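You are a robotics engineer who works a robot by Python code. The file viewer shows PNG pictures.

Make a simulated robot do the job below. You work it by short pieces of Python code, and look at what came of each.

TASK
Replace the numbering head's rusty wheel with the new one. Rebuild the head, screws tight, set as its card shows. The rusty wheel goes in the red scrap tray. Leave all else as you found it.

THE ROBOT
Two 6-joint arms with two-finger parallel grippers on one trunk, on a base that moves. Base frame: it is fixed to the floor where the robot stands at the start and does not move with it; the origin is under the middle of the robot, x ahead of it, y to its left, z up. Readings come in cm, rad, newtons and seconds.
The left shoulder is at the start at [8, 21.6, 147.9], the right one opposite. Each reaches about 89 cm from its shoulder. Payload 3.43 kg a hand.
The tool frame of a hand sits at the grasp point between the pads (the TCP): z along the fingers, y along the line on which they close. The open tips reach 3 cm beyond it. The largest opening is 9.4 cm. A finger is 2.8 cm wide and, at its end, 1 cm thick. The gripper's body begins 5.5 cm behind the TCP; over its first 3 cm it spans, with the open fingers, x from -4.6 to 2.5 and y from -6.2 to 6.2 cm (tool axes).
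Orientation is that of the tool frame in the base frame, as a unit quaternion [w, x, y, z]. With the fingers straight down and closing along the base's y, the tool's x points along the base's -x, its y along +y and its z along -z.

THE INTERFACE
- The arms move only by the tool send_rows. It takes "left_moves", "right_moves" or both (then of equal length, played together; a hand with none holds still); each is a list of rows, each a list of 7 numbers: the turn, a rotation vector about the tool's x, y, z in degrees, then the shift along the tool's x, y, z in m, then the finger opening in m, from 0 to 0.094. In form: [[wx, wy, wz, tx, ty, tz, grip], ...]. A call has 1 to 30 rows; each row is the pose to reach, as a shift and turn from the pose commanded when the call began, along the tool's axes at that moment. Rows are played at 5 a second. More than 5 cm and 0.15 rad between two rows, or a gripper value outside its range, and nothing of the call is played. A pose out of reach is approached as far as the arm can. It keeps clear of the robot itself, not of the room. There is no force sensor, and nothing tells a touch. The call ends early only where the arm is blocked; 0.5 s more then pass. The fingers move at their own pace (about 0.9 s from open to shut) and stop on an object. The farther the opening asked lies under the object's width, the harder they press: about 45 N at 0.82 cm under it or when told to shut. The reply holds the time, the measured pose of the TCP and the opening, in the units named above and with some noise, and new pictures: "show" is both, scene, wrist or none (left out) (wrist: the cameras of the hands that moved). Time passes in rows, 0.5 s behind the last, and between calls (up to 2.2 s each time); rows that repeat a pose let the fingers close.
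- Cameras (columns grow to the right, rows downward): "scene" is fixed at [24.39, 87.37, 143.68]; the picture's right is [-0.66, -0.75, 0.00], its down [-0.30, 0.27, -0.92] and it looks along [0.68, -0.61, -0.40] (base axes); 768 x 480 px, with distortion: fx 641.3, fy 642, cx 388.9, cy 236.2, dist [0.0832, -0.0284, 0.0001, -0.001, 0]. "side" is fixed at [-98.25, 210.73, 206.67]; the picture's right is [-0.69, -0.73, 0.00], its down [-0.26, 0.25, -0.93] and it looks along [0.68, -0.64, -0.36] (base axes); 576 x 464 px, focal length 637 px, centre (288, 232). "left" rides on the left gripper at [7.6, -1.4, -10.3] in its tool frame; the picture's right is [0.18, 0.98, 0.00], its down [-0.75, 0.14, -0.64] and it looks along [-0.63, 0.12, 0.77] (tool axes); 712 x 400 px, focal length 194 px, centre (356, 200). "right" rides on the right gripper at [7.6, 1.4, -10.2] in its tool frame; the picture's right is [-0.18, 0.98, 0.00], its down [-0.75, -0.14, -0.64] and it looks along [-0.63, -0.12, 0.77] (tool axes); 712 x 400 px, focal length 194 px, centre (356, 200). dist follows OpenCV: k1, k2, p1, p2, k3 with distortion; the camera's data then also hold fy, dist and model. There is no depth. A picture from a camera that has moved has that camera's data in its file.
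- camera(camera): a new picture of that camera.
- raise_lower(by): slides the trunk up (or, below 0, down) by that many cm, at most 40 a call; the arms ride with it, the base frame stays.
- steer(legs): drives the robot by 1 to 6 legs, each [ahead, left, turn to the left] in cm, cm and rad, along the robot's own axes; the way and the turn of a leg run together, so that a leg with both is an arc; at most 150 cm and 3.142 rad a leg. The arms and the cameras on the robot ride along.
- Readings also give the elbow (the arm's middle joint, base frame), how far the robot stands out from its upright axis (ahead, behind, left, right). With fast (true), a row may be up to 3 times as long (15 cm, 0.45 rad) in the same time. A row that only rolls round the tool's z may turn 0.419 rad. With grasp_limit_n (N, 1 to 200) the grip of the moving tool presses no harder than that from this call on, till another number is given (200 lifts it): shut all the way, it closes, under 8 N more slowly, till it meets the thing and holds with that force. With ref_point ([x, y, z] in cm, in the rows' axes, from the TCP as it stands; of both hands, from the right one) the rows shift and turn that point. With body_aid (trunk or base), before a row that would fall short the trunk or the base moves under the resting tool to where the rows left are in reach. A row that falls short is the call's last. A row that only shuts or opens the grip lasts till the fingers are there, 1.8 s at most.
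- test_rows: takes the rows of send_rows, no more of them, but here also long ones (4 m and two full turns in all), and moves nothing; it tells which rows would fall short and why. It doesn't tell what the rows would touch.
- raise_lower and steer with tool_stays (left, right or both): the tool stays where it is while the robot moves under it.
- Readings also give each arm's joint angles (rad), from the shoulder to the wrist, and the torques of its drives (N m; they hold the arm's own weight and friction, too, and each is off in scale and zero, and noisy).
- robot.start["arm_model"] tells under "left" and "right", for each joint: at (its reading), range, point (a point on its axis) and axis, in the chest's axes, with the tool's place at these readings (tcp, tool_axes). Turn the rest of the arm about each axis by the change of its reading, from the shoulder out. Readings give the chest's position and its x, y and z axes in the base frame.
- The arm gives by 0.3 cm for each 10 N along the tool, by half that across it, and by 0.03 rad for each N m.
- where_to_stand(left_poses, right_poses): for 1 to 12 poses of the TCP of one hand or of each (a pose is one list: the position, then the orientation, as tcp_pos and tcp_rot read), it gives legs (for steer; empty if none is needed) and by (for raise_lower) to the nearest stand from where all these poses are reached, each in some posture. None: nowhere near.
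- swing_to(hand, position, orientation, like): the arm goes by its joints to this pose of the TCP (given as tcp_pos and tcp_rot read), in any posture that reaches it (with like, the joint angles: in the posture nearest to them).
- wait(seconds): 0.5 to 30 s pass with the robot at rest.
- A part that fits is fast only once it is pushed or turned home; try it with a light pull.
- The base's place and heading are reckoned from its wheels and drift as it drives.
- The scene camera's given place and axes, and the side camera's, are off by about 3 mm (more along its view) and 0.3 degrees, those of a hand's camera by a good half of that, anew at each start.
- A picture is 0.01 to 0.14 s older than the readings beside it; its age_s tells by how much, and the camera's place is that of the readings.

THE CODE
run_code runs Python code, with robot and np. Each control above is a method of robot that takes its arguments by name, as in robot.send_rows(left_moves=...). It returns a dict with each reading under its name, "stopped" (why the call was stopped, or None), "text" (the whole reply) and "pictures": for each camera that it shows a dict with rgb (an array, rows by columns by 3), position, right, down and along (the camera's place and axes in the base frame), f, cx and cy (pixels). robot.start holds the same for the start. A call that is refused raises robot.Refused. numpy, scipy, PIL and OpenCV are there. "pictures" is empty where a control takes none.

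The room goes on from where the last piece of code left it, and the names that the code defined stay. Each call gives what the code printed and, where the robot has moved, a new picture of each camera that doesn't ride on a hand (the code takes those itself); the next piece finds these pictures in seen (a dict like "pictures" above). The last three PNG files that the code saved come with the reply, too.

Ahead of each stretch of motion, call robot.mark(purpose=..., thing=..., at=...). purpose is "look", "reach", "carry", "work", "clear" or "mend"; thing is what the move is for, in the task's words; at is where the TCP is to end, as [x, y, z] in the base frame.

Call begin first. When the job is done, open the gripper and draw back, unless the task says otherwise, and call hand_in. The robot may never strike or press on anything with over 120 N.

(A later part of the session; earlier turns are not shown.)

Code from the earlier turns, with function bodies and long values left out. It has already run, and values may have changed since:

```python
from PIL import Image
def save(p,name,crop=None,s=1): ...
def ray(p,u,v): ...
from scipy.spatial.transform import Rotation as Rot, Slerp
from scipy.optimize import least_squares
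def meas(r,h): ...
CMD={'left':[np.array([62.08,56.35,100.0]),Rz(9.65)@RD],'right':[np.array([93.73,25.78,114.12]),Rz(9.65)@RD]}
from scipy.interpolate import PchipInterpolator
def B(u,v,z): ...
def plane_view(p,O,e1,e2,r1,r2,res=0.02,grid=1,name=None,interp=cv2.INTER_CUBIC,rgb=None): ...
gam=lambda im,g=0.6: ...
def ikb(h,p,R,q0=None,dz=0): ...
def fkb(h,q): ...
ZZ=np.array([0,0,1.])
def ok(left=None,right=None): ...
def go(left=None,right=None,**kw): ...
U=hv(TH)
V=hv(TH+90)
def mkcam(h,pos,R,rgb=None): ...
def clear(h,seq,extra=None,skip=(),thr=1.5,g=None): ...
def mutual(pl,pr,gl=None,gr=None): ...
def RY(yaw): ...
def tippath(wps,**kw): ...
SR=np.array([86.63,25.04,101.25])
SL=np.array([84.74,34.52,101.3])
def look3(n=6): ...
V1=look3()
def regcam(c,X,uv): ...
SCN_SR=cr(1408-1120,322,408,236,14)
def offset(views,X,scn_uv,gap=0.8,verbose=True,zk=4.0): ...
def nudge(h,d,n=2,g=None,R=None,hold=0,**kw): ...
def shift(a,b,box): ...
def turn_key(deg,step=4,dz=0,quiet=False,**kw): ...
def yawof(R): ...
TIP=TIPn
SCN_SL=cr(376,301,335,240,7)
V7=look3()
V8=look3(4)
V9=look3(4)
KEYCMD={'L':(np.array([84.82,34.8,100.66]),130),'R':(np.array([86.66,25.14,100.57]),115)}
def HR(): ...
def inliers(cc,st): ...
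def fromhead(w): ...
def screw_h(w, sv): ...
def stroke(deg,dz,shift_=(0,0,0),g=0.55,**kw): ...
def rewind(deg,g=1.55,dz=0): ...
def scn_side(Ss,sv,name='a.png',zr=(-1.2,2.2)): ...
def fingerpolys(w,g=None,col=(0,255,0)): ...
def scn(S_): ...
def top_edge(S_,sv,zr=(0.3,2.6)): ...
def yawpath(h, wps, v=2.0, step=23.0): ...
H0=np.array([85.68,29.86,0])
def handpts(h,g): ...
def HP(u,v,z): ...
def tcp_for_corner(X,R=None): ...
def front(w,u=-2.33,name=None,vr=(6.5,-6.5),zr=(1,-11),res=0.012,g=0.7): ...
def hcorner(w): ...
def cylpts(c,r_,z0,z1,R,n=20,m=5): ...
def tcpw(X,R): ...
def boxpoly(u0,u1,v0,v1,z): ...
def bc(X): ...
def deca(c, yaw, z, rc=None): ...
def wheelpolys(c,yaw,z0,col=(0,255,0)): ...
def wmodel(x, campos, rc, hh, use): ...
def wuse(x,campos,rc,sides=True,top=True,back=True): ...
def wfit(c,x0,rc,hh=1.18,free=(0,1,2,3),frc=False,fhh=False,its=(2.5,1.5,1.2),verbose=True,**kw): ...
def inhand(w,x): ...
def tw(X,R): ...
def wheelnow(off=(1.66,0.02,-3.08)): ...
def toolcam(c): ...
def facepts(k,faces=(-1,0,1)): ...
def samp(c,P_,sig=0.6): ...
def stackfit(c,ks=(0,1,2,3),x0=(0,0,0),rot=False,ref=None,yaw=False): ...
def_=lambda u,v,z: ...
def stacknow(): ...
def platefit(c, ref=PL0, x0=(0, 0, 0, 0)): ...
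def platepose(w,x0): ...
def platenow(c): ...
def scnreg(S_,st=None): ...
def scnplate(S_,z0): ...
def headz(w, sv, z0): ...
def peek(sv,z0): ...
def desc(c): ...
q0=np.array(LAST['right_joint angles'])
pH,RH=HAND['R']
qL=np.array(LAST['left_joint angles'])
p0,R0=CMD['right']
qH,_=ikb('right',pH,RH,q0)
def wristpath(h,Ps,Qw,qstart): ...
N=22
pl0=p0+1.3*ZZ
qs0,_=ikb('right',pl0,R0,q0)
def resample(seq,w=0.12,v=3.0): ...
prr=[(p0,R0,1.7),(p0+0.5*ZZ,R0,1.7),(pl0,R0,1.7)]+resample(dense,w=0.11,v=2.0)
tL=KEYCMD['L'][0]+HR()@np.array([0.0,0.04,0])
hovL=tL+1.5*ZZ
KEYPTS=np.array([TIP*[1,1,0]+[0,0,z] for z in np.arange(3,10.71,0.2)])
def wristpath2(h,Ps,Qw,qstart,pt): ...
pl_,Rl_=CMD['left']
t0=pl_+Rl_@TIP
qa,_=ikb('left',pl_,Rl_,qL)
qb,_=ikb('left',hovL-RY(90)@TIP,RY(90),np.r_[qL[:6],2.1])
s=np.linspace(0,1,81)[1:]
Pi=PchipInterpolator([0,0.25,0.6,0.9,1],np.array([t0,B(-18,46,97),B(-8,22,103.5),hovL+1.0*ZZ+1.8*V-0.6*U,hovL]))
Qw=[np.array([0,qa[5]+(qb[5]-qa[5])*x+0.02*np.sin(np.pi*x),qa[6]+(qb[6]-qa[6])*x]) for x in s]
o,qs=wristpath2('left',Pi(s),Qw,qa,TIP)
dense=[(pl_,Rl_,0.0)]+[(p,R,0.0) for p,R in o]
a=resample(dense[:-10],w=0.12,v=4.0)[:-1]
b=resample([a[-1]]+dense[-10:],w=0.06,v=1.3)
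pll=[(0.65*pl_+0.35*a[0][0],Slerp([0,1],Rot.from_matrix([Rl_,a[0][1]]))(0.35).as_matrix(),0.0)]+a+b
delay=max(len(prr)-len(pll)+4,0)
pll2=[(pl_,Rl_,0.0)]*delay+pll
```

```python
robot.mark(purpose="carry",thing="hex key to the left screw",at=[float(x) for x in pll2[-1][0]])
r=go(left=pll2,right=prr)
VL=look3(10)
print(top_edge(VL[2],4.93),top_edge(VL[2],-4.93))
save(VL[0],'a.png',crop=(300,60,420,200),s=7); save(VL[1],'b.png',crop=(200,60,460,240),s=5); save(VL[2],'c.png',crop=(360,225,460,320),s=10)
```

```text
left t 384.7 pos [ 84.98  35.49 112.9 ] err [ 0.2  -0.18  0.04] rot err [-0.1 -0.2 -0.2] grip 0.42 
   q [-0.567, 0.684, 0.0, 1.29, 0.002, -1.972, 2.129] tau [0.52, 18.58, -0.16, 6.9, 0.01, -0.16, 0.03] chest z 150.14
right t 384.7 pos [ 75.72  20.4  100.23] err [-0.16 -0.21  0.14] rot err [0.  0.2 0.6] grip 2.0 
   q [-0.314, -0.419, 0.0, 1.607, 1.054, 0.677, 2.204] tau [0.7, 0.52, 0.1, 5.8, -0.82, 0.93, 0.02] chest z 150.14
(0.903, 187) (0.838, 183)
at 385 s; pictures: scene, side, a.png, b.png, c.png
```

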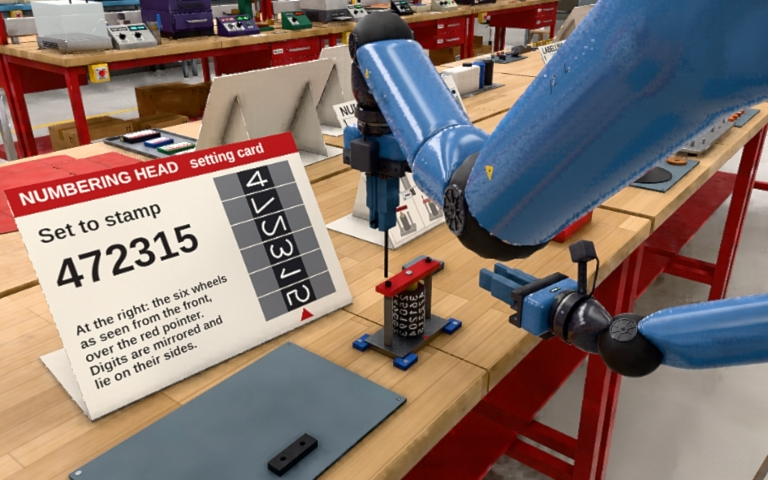

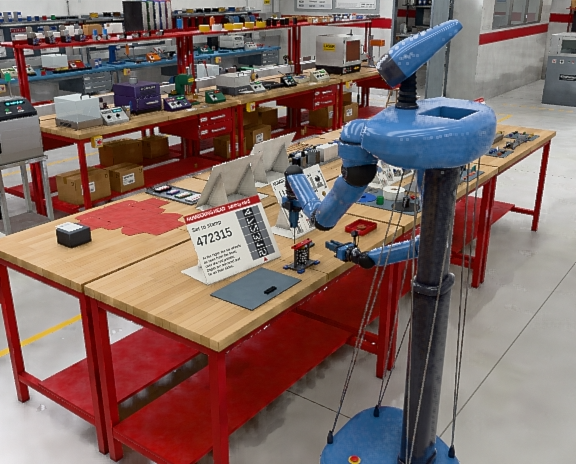

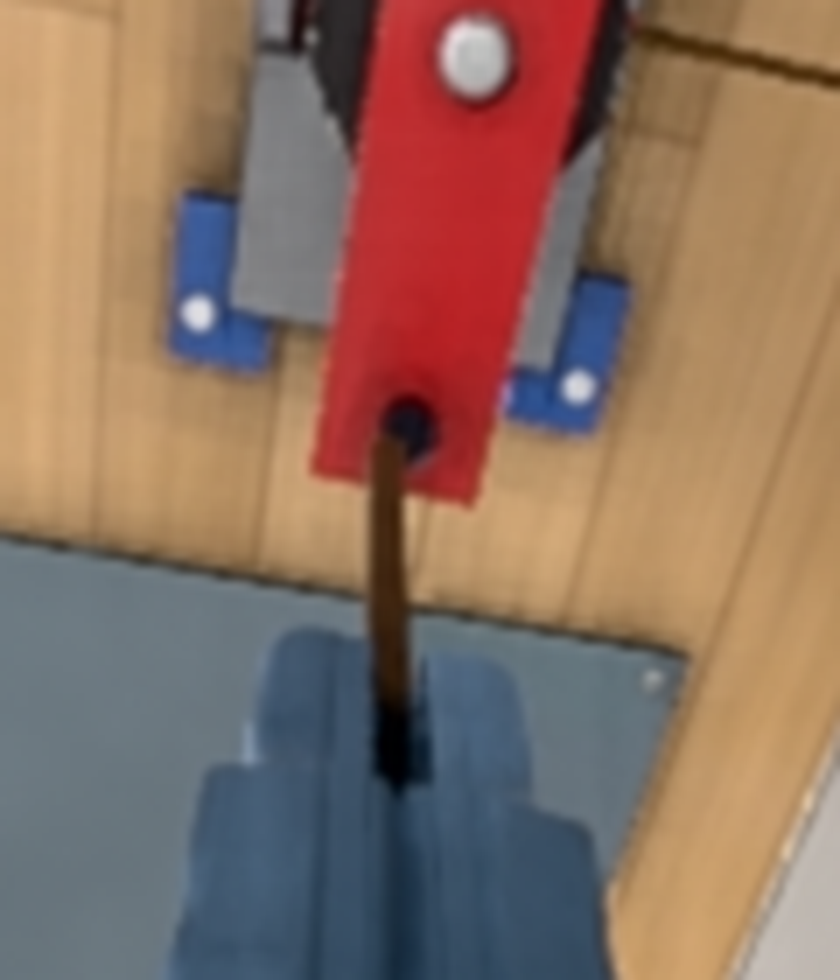

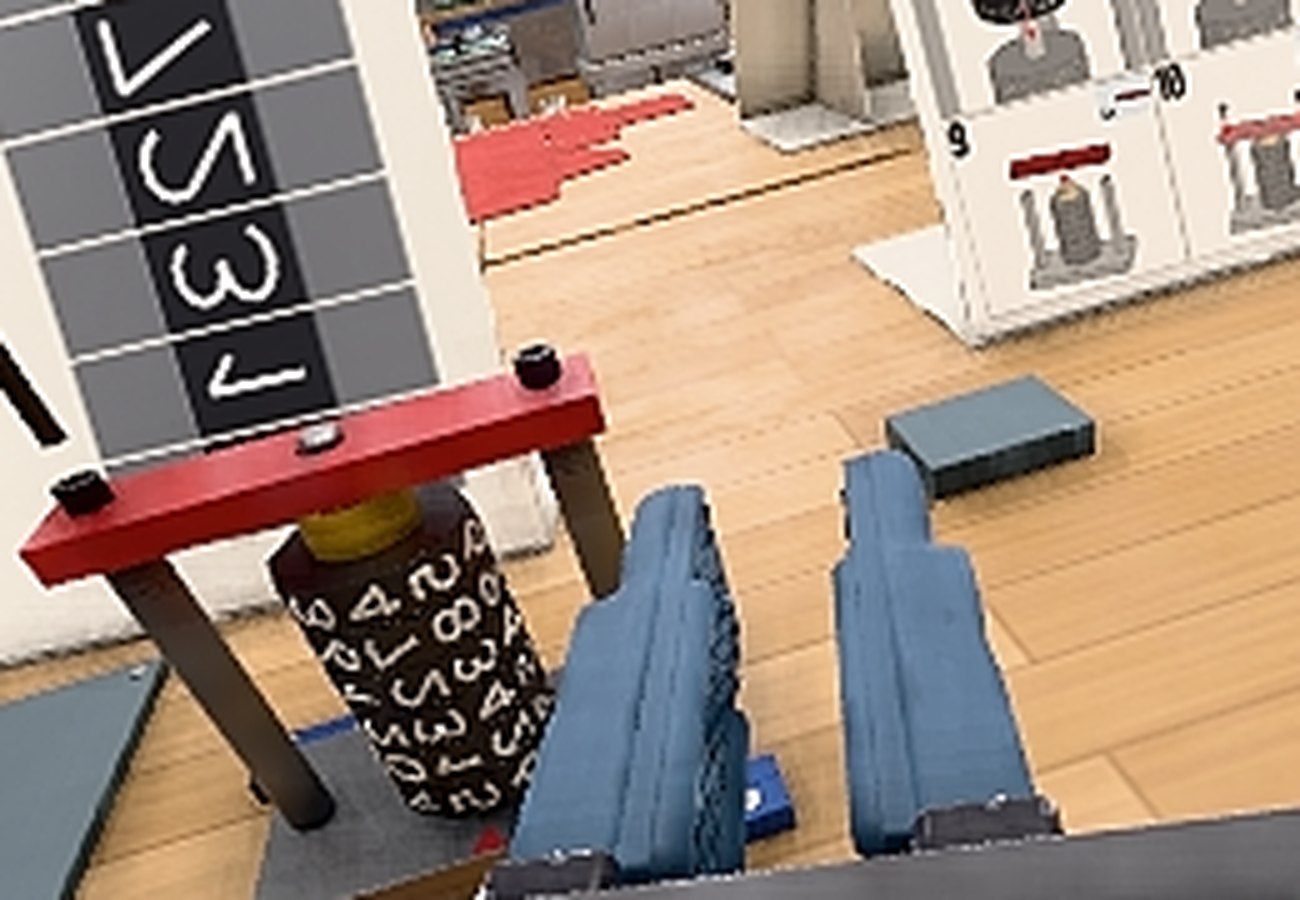

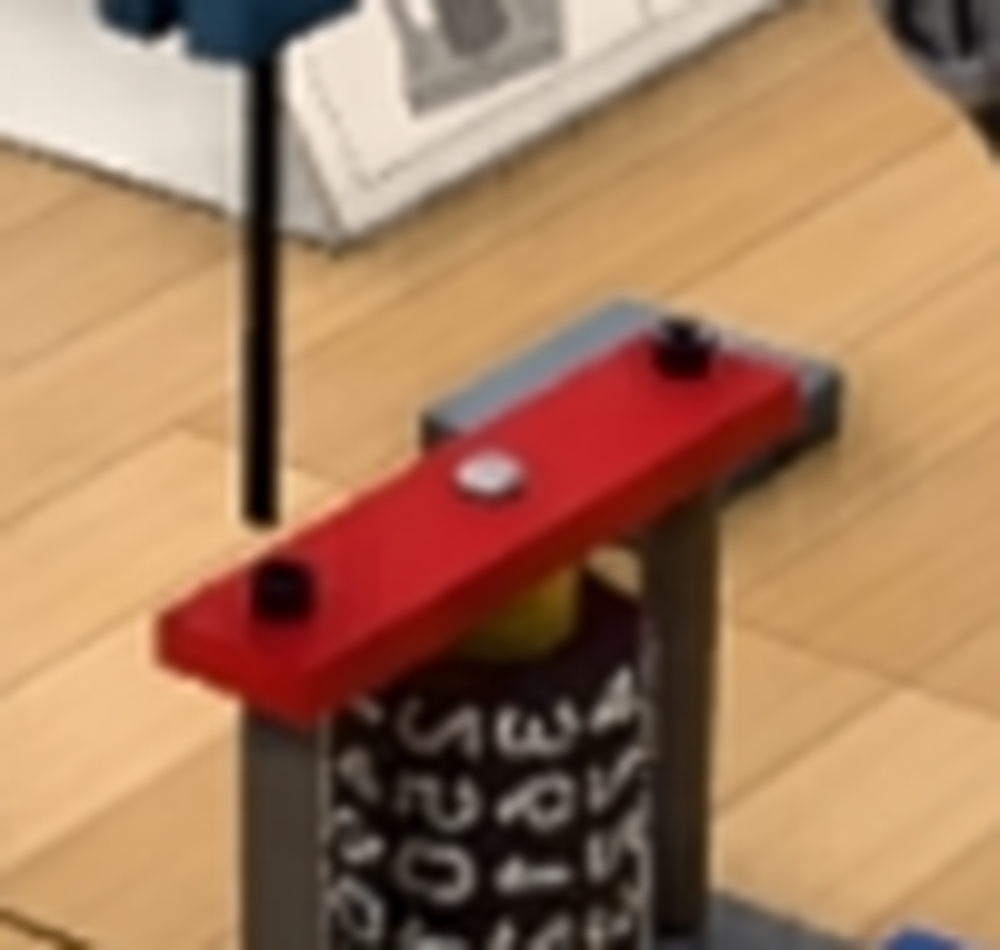

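```python
SL2=SL+HR()@np.array([0.0,0.04,0]); SR2_=SR+HR()@np.array([0.07,0.04,0])
d=offset(VL,SL2,SCN_SL,gap=0.9); print(HR().T@d)
```

```text
L key -0.573 slope 33.8 deg w 0.66 n 3 | screw 0.185 w 0.85 n 11 | off -0.758 along [0.91 0.41]
R key 0.095 slope 0.7 deg w 0.46 n 75 | screw -0.041 w 0.92 n 6 | off 0.136 along [ 0.61 -0.79]
S key -0.375 slope 0.5 deg w 0.50 n 75 | screw -0.062 w 0.88 n 6 | off -0.314 along [-0.66 -0.75]
key - screw [-0.228 -0.068] resid [ 0.522 -0.221  0.516]
[-0.23702235 -0.02434821  0.        ]
at 385 s; pictures: none, as the robot has not moved
```

```python
robot.mark(purpose="work",thing="left screw (tighten with hex key)",at=[float(x) for x in CMD['left'][0]-1.5*ZZ])
r=nudge('left',np.array([-0.34,-0.10,-0.6]),n=3)
VL2=look3(10); d=offset((None,VL2[1],VL2[2]),SL2,SCN_SL,gap=0.4)
def three(Vw,X,name='a.png'):
    ims=[]
    for i,c in enumerate(Vw):
        if i==2: c=regcam(c,X,SCN_SL if (X-H0)@V>0 else SCN_SR)
        dd=np.array(X)-c['position']; dd[2]=0; dd/=np.linalg.norm(dd)
        ims.append(plane_view(c,X,np.cross(dd,ZZ),-ZZ,(-1.6,1.6),(-3.5,2.0),0.007,grid=0.5,rgb=gam(c['rgb'],0.6)))
    Image.fromarray(np.hstack(ims)).save(name)
three(VL2,SL2)
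```

```text
left t 385.5 pos [ 84.52  35.47 112.44] err [ 0.08 -0.1   0.18] rot err [-0.1 -0.2 -0.1] grip 0.42 
   q [-0.571, 0.668, 0.0, 1.302, 0.002, -1.967, 2.133] tau [-0.08, 17.55, -0.04, 7.54, -0.01, -0.02, 0.09] chest z 150.14
R key -0.096 slope 0.8 deg w 0.47 n 75 | screw 0.024 w 0.93 n 4 | off -0.119 along [ 0.61 -0.79]
S key -0.108 slope 0.8 deg w 0.51 n 75 | screw -0.058 w 0.87 n 6 | off -0.049 along [-0.66 -0.75]
key - screw [-0.051  0.111] resid [-0. -0.]
at 386 s; pictures: scene, side, a.png
```

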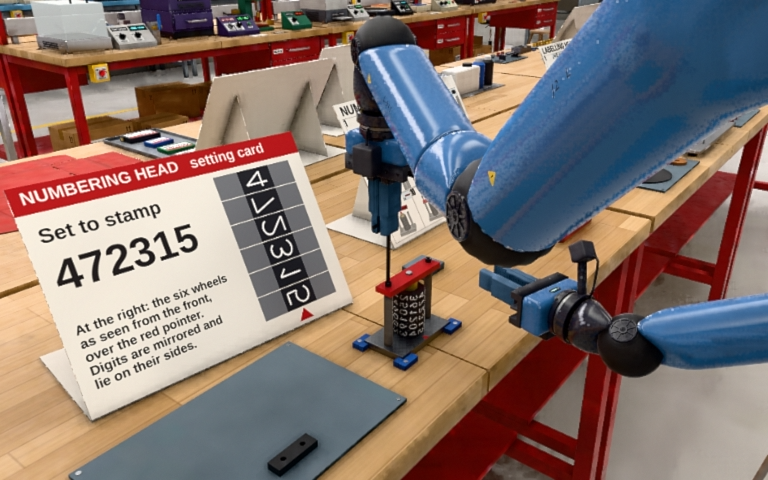

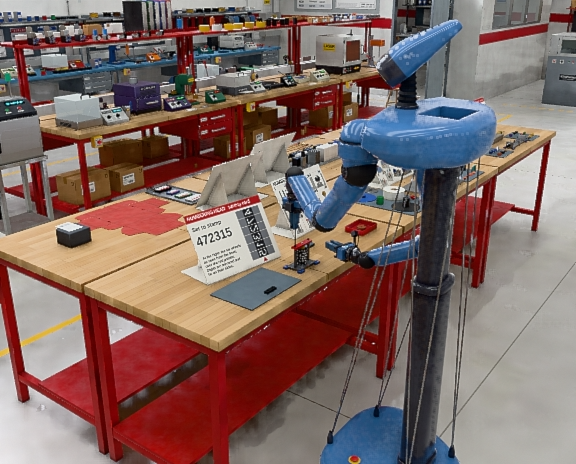

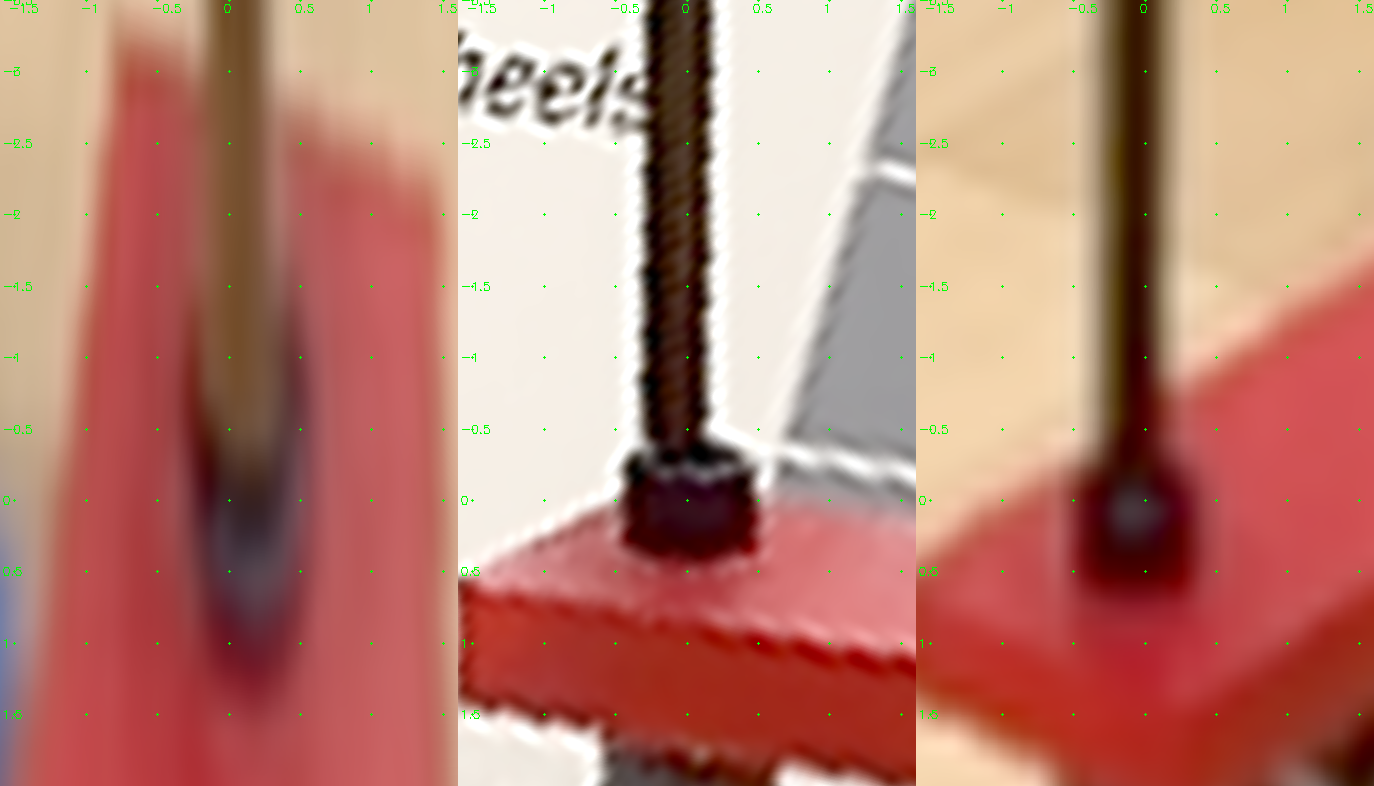

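```python
p0,Rl=CMD['left']; d=np.array([0.05,-0.11,0])
r=go(left=[(p0+d,Rl,0.0),(p0+d-0.25*ZZ,Rl,0.0),(p0+d-0.5*ZZ,Rl,0.0),(p0+d-0.75*ZZ,Rl,0.0)])
pm,Rm=meas(r,'left'); print('tip',(pm+Rm@TIP).round(2),'cmd',(CMD['left'][0]+Rl@TIP).round(2))
VL3=look3(8); d=offset((None,VL3[1],VL3[2]),SL2,SCN_SL,gap=0.4); three(VL3,SL2)
def fingz(a,b): return shift(a,b,(366,215,400,236))
print(fingz(VL2[2],VL3[2]))
```

```text
left t 386.5 pos [ 84.52  35.22 112.27] err [ 0.03 -0.24  0.76] rot err [-0.1 -0.3 -0.1] grip 0.42 
   q [-0.572, 0.67, 0.0, 1.29, 0.002, -1.957, 2.135] tau [-1.14, 10.57, 0.04, 3.42, 0.22, 0.35, 0.09] chest z 150.3
tip [ 84.62  34.37 101.57] cmd [ 84.52  34.63 100.81]
R key -0.018 slope 0.7 deg w 0.47 n 74 | screw 0.032 w 0.93 n 6 | off -0.051 along [ 0.61 -0.79]
S key 0.054 slope 0.2 deg w 0.51 n 75 | screw -0.060 w 0.88 n 6 | off 0.114 along [-0.66 -0.75]
key - screw [-0.131 -0.036] resid [-0.  0.]
(array([0.89, 1.  ], dtype=float32), 0.99)
at 387 s; pictures: scene, side, a.png
```

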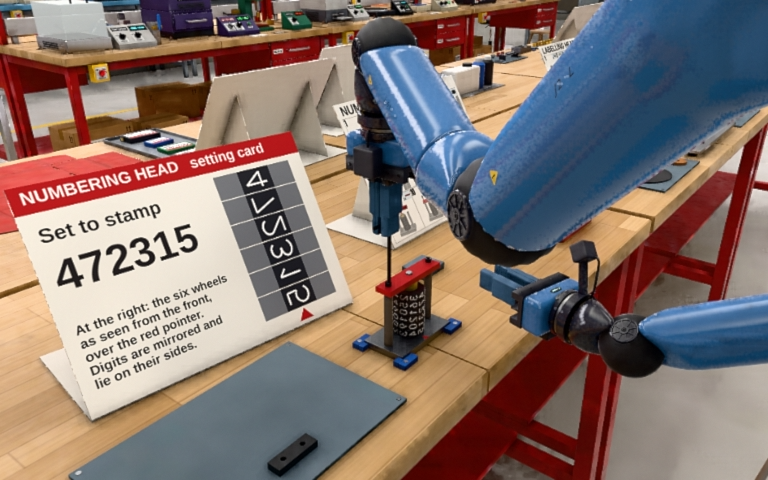

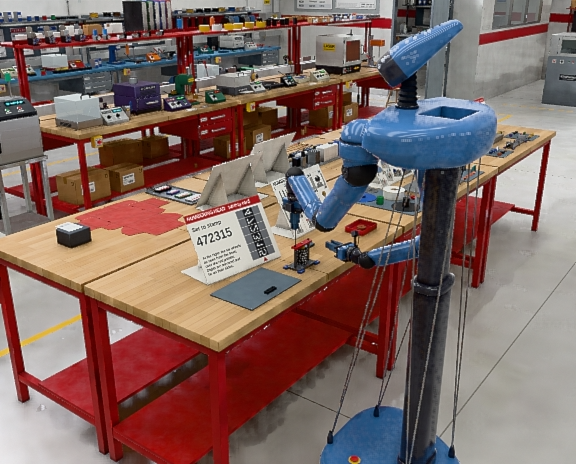

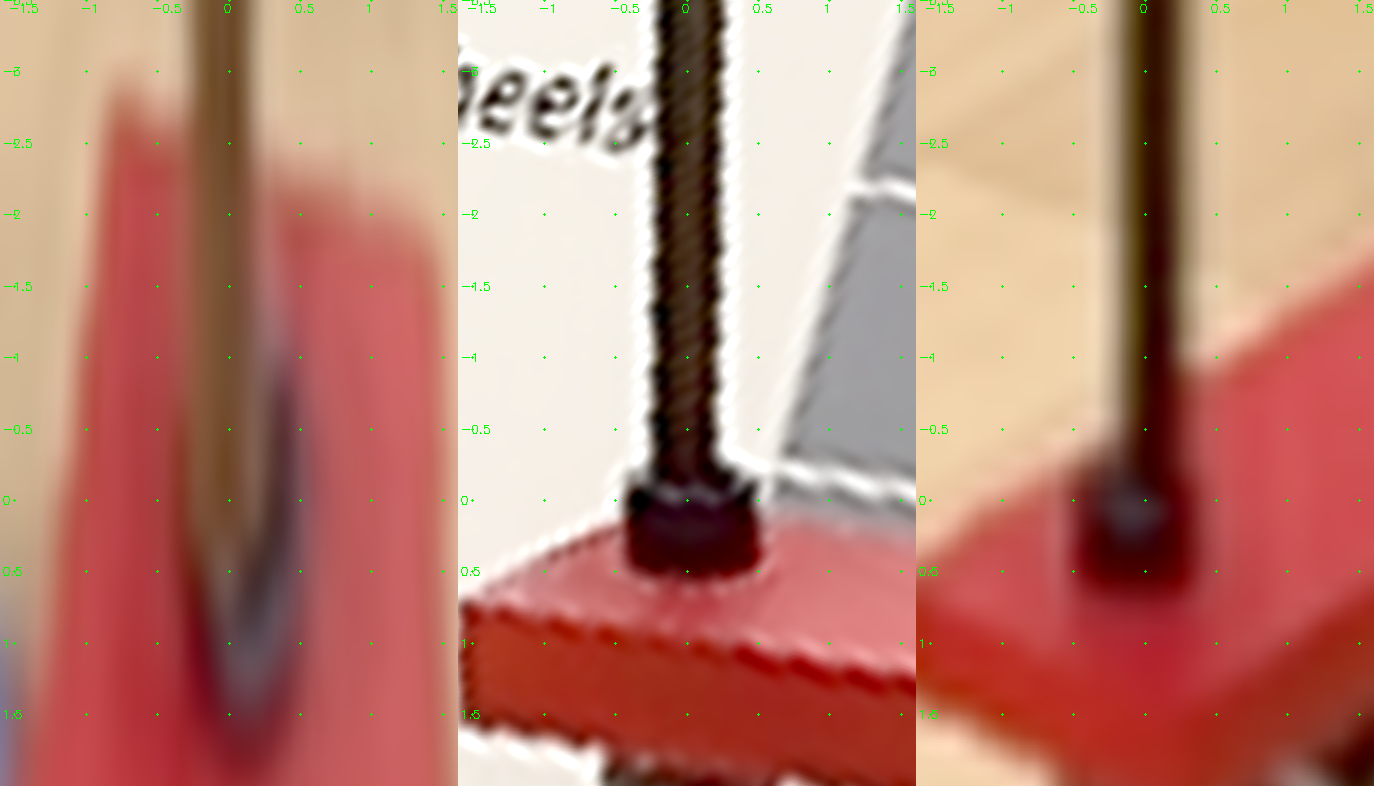

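```python
r=nudge('left',np.array([0.11,0.03,0.38]),n=2,hold=1)
VL4=look3(8); d=offset((None,VL4[1],VL4[2]),SL2,SCN_SL,gap=0.4); three(VL4,SL2); print(fingz(VL3[2],VL4[2]))
```

```text
left t 387.2 pos [ 84.61  35.35 112.31] err [ 0.01 -0.14  0.42] rot err [-0.   0.2 -0.1] grip 0.42 
   q [-0.572, 0.675, 0.0, 1.285, 0.002, -1.96, 2.135] tau [-0.15, 15.39, -0.02, 5.19, 0.04, 0.42, 0.03] chest z 150.23
R key -0.029 slope 1.3 deg w 0.47 n 75 | screw 0.014 w 0.94 n 5 | off -0.042 along [ 0.61 -0.79]
S key 0.054 slope 0.1 deg w 0.51 n 75 | screw -0.061 w 0.87 n 6 | off 0.116 along [-0.66 -0.75]
key - screw [-0.126 -0.043] resid [0. 0.]
(array([-0.2 , -0.28], dtype=float32), 0.99)
at 387 s; pictures: scene, side, a.png
```

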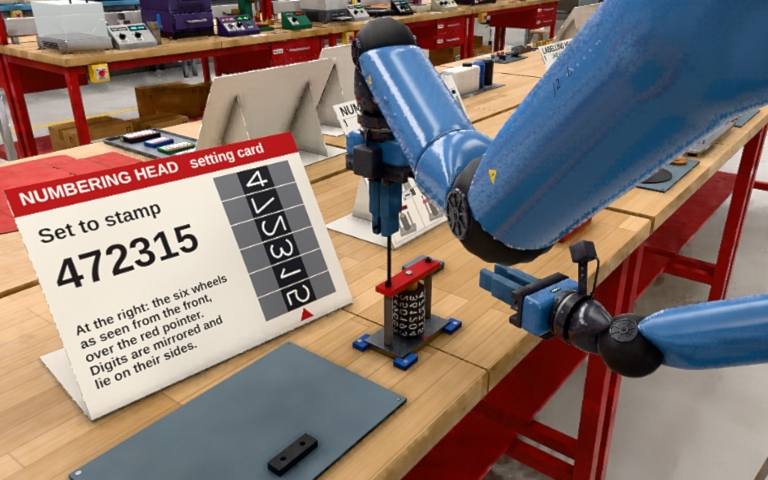

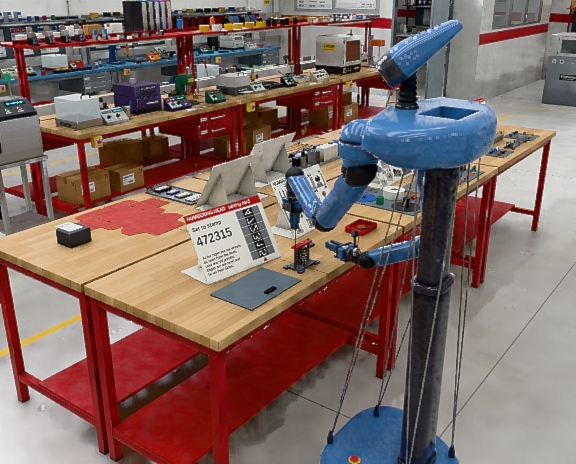

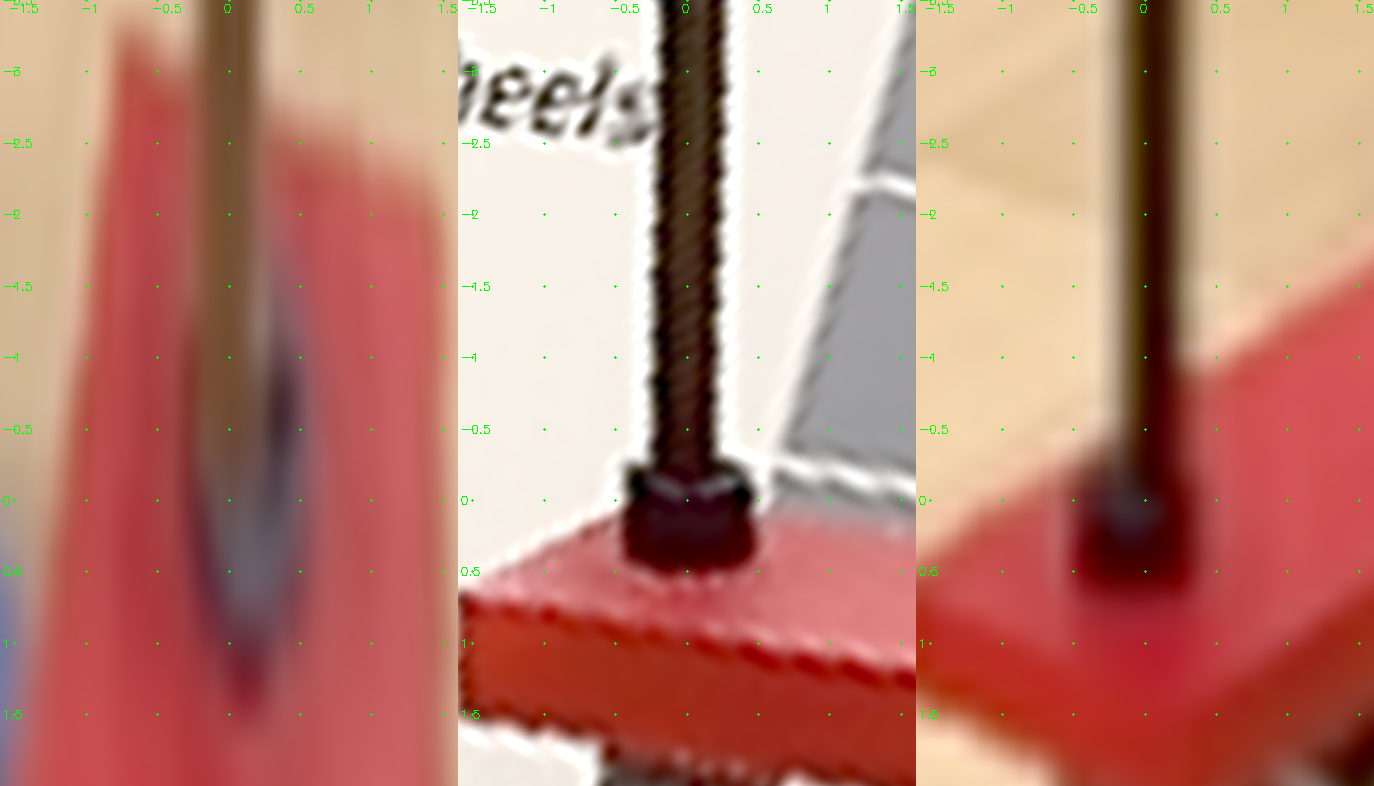

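```python
r=turn_key(-30,step=4)
VL5=look3(8); d=offset((None,VL5[1],VL5[2]),SL2,SCN_SL,gap=0.4); three(VL5,SL2)
```

```text
yaw 60 tip [ 84.73  34.44 101.46] (cmd [ 84.63  34.66 101.19]) rot err [ 0.  -0.   0.2] grip 0.42 tau [0.1, 16.34, -0.12, 5.78, 0.31, 0.22, 0.03]
R key -0.036 slope 1.4 deg w 0.52 n 75 | screw -0.030 w 0.92 n 6 | off -0.006 along [ 0.61 -0.79]
S key -0.063 slope 0.4 deg w 0.49 n 75 | screw -0.061 w 0.88 n 6 | off -0.002 along [-0.66 -0.75]
key - screw [-0.003  0.005] resid [ 0. -0.]
at 389 s; pictures: scene, side, a.png
```

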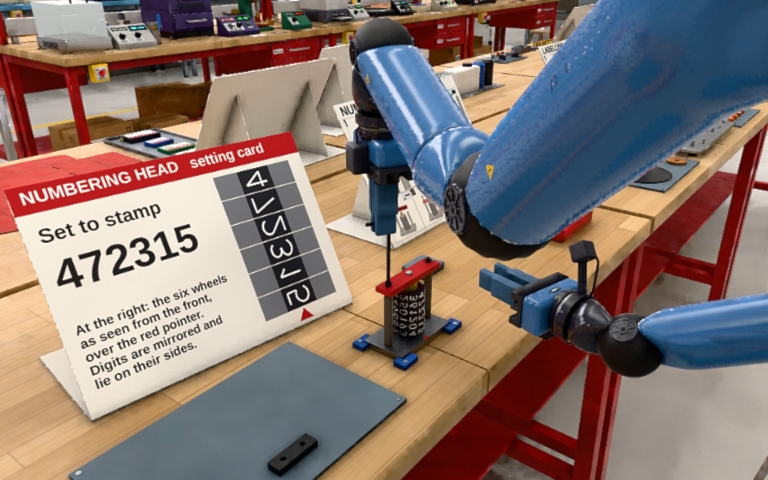

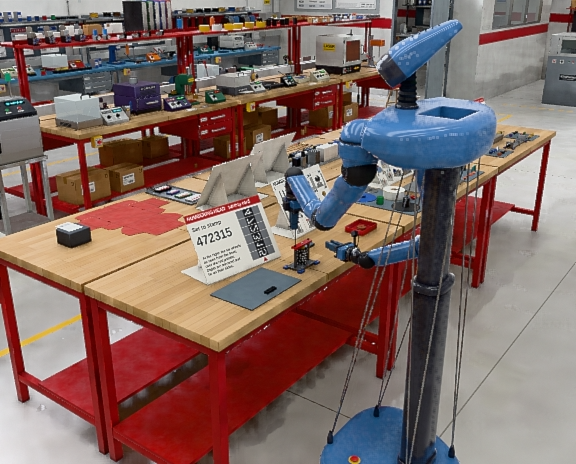

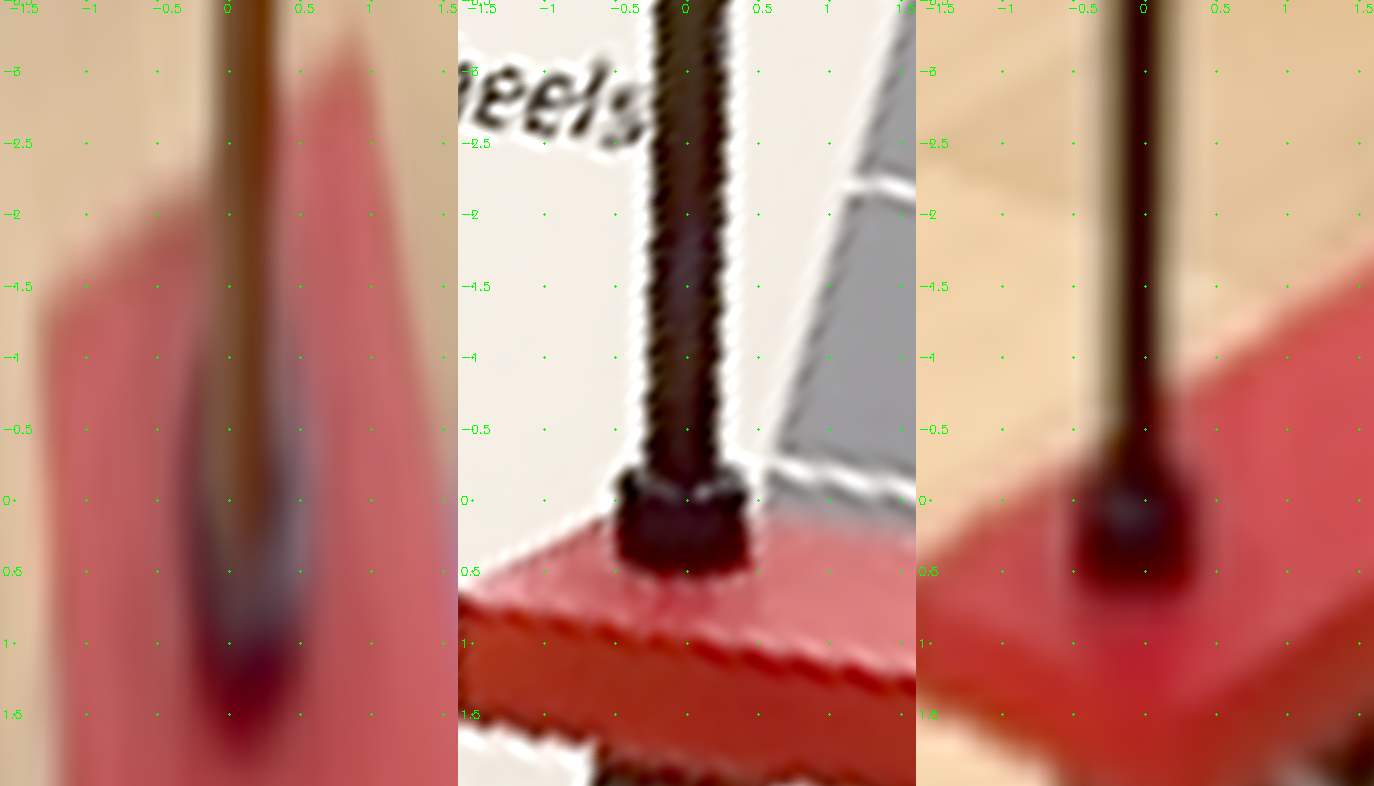

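```python
ims=[]
for Vw in (V7,V8,V9,VL,VL4,VL5):
    c=scn(Vw[2]); X=np.array([0,4.93,0.]); dd=X-c['position']; dd[2]=0; dd/=np.linalg.norm(dd)
    ims.append(plane_view(c,X,np.cross(dd,ZZ),-ZZ,(-1.5,1.5),(-11,1),0.0125,grid=1,rgb=gam(c['rgb'],0.6))); print(Vw[0]['tcp'].round(2))
Image.fromarray(np.hstack(ims)).save('a.png')
Image.fromarray(np.hstack([np.array(Image.fromarray(gam(Vw[0]['rgb'],0.7)).crop((335,105,380,185)).resize((360,640),Image.LANCZOS)) for Vw in (V1,V7,VL,VL5)])).save('b.png')
```

```text
[ 85.49  33.89 112.51]
[ 85.63  34.26 111.68]
[ 84.18  35.17 111.52]
[ 84.98  35.49 112.9 ]
[ 84.61  35.35 112.31]
[ 85.11  35.18 112.16]
at 389 s; pictures: a.png, b.png
```

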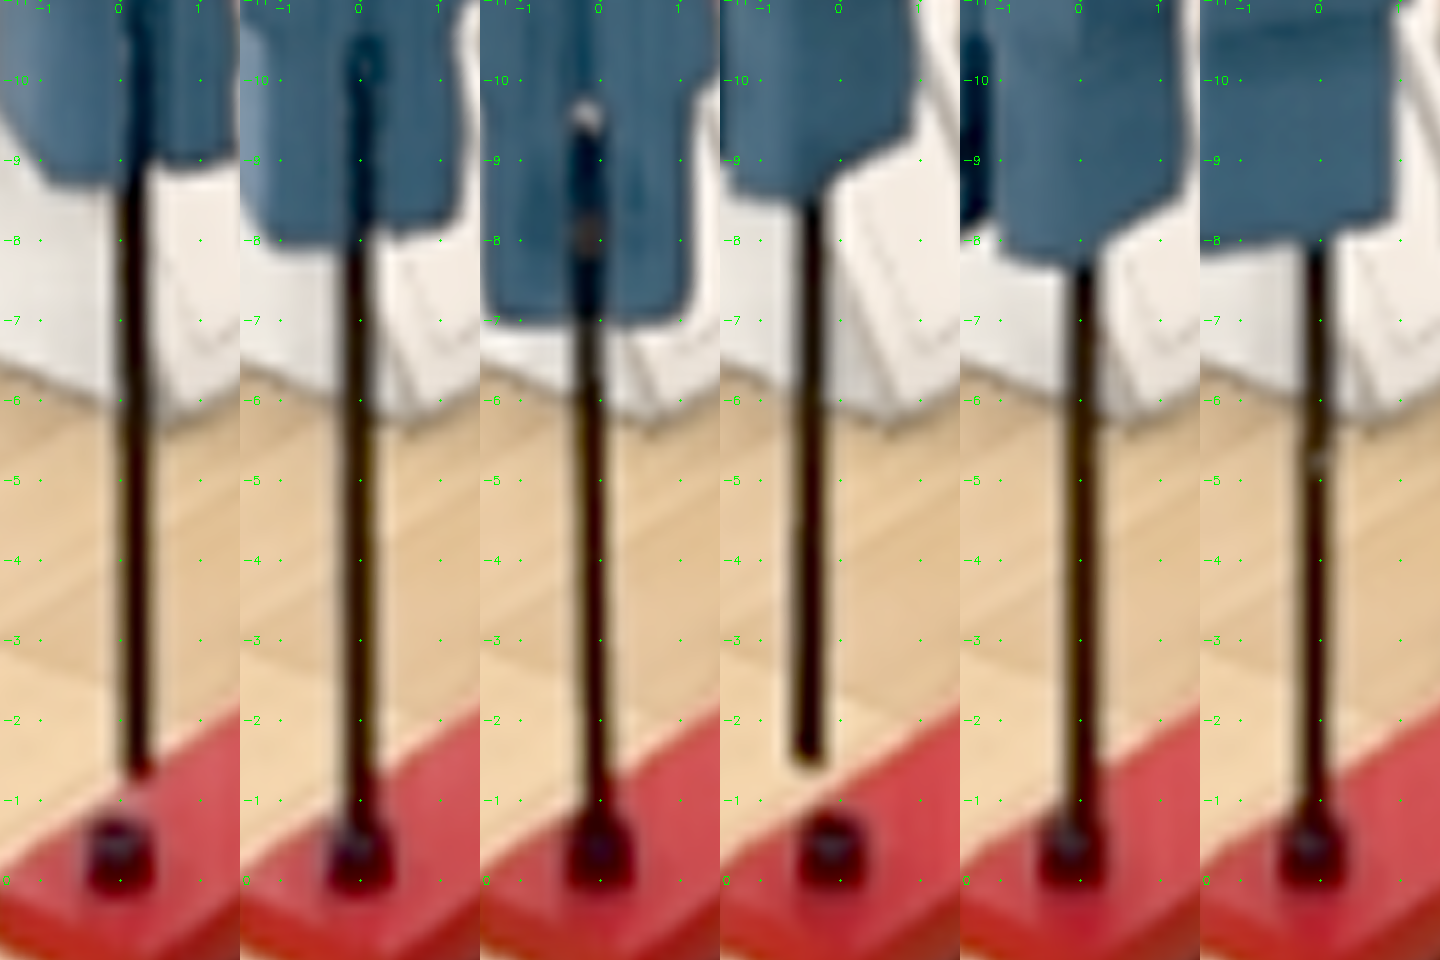

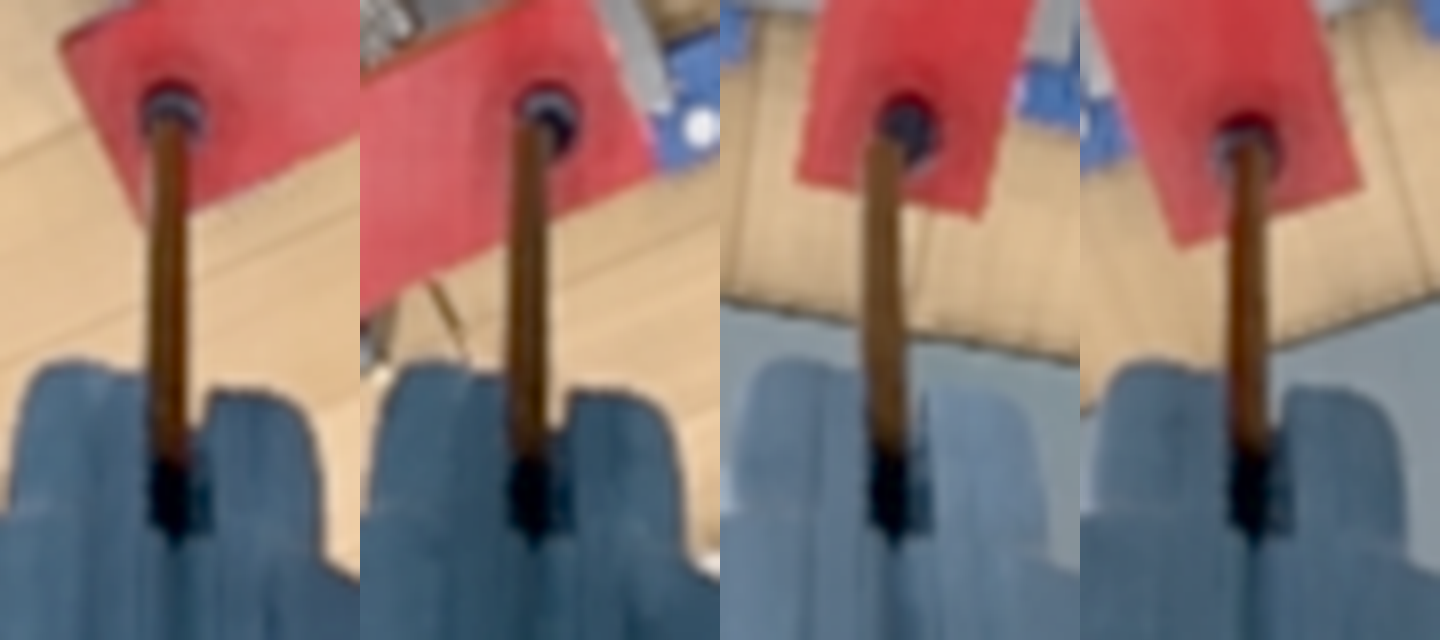

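```python
cl=mkcam('left',np.zeros(3),np.eye(3))
for q in ((356,120.1),(355.3,121.9)): o,dd=ray(cl,*q); print(q,(o+dd*(10.7-o[2])/dd[2]).round(3))
o,d1=ray(cl,356,120.1); o,d2=ray(cl,355.3,121.9); dT=d2*(10.7-o[2])/d2[2]-d1*(10.7-o[2])/d1[2]
TIP0=TIP.copy(); TIP=TIP0+dT; print(TIP)
r=turn_key(-32,step=4,dz=-0.2)
VL6=look3(8); d=offset((None,VL6[1],VL6[2]),SL2,SCN_SL,gap=0.4); three(VL6,SL2)
```

```text
(356, 120.1) [ 1.113  0.017 10.7  ]
(355.3, 121.9) [ 0.921 -0.021 10.7  ]
[ 0.62880318  0.08182374 10.7       ]
yaw 28 tip [ 84.96  34.64 101.44] (cmd [ 84.73  34.83 100.99]) rot err [ 0.   0.3 -0.2] grip 0.42 tau [-0.47, 15.53, -0.26, 5.38, 0.09, 0.31, 0.02]
R key -0.055 slope 1.2 deg w 0.46 n 75 | screw -0.060 w 0.92 n 6 | off 0.006 along [ 0.61 -0.79]
S key -0.051 slope 0.9 deg w 0.52 n 75 | screw -0.062 w 0.88 n 6 | off 0.011 along [-0.66 -0.75]
key - screw [-0.004 -0.011] resid [-0.  0.]
at 391 s; pictures: scene, side, a.png
```

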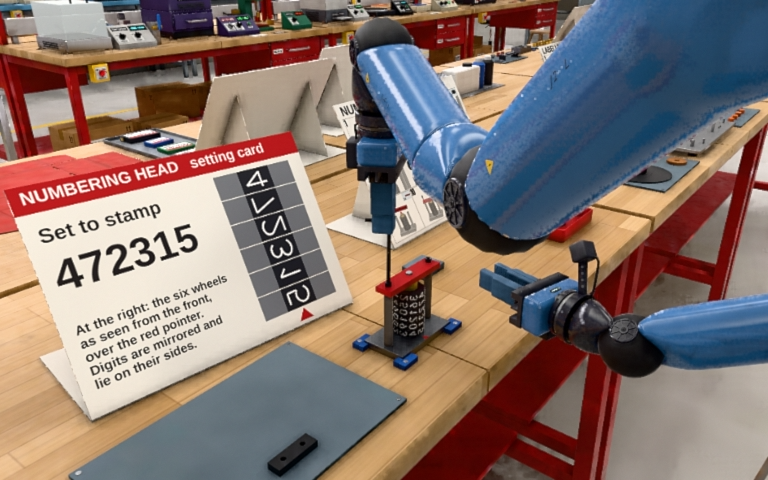

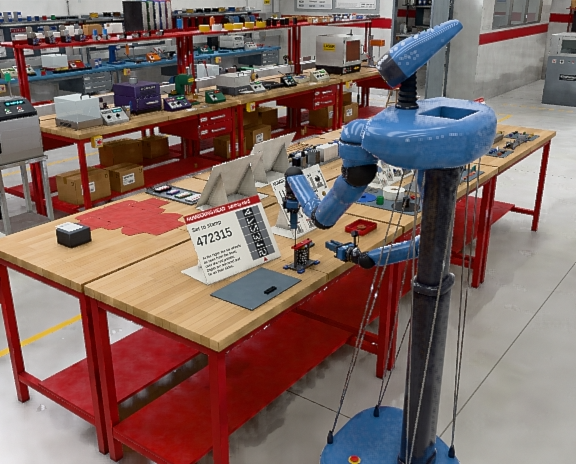

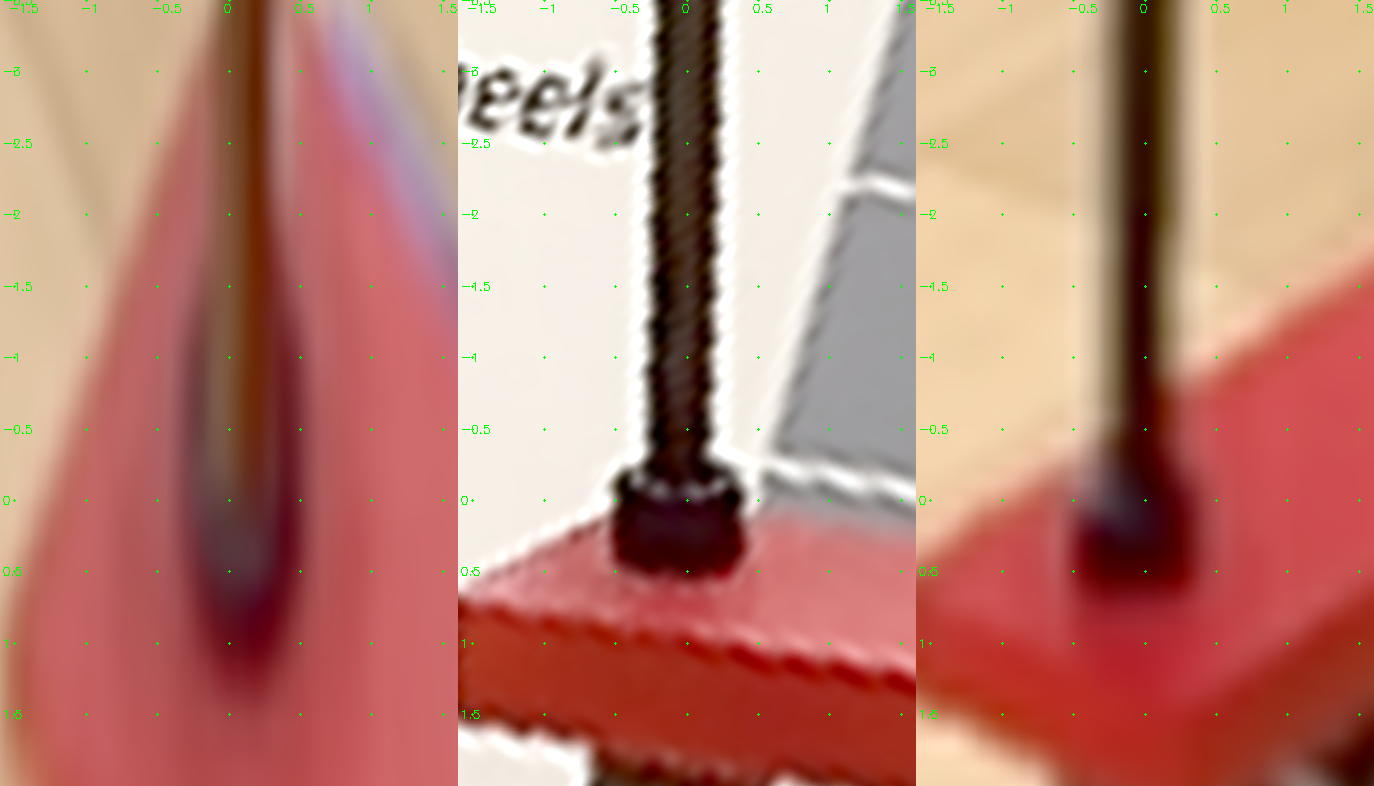

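```python
r=turn_key(-30,step=4)
r=turn_key(-30,step=4)
VL7=look3(8); d=offset((None,VL7[1],VL7[2]),SL2,SCN_SL,gap=0.4); three(VL7,SL2)
ims=[]
for Vw in (V8,V9,VL7):
    c=scn(Vw[2]); X=np.array([0,4.93,0.]); dd=X-c['position']; dd[2]=0; dd/=np.linalg.norm(dd)
    ims.append(plane_view(c,X,np.cross(dd,ZZ),-ZZ,(-1.8,1.8),(-11,1),0.0125,grid=1,rgb=gam(c['rgb'],0.6))); print(Vw[0]['tcp'].round(2))
Image.fromarray(np.hstack(ims)).save('b.png')
```

```text
yaw -2 tip [ 84.75  34.68 101.47] (cmd [ 84.73  34.83 100.99]) rot err [-0.2  0.2 -0.1] grip 0.42 tau [0.33, 14.88, 0.13, 4.51, -0.19, 0.14, 0.0]
yaw -32 tip [ 84.9   34.64 101.43] (cmd [ 84.73  34.83 100.99]) rot err [-0.1 -0.1 -0. ] grip 0.42 tau [-0.31, 14.12, -0.09, 4.84, -0.12, 0.18, -0.02]
R key -0.051 slope -0.4 deg w 0.47 n 73 | screw -0.048 w 0.93 n 6 | off -0.003 along [ 0.61 -0.79]
S key -0.060 slope 0.7 deg w 0.51 n 75 | screw -0.062 w 0.88 n 6 | off 0.002 along [-0.66 -0.75]
key - screw [-0.004  0.001] resid [-0.  0.]
[ 85.63  34.26 111.68]
[ 84.18  35.17 111.52]
[ 85.44  34.36 112.13]
at 395 s; pictures: scene, side, a.png, b.png
```

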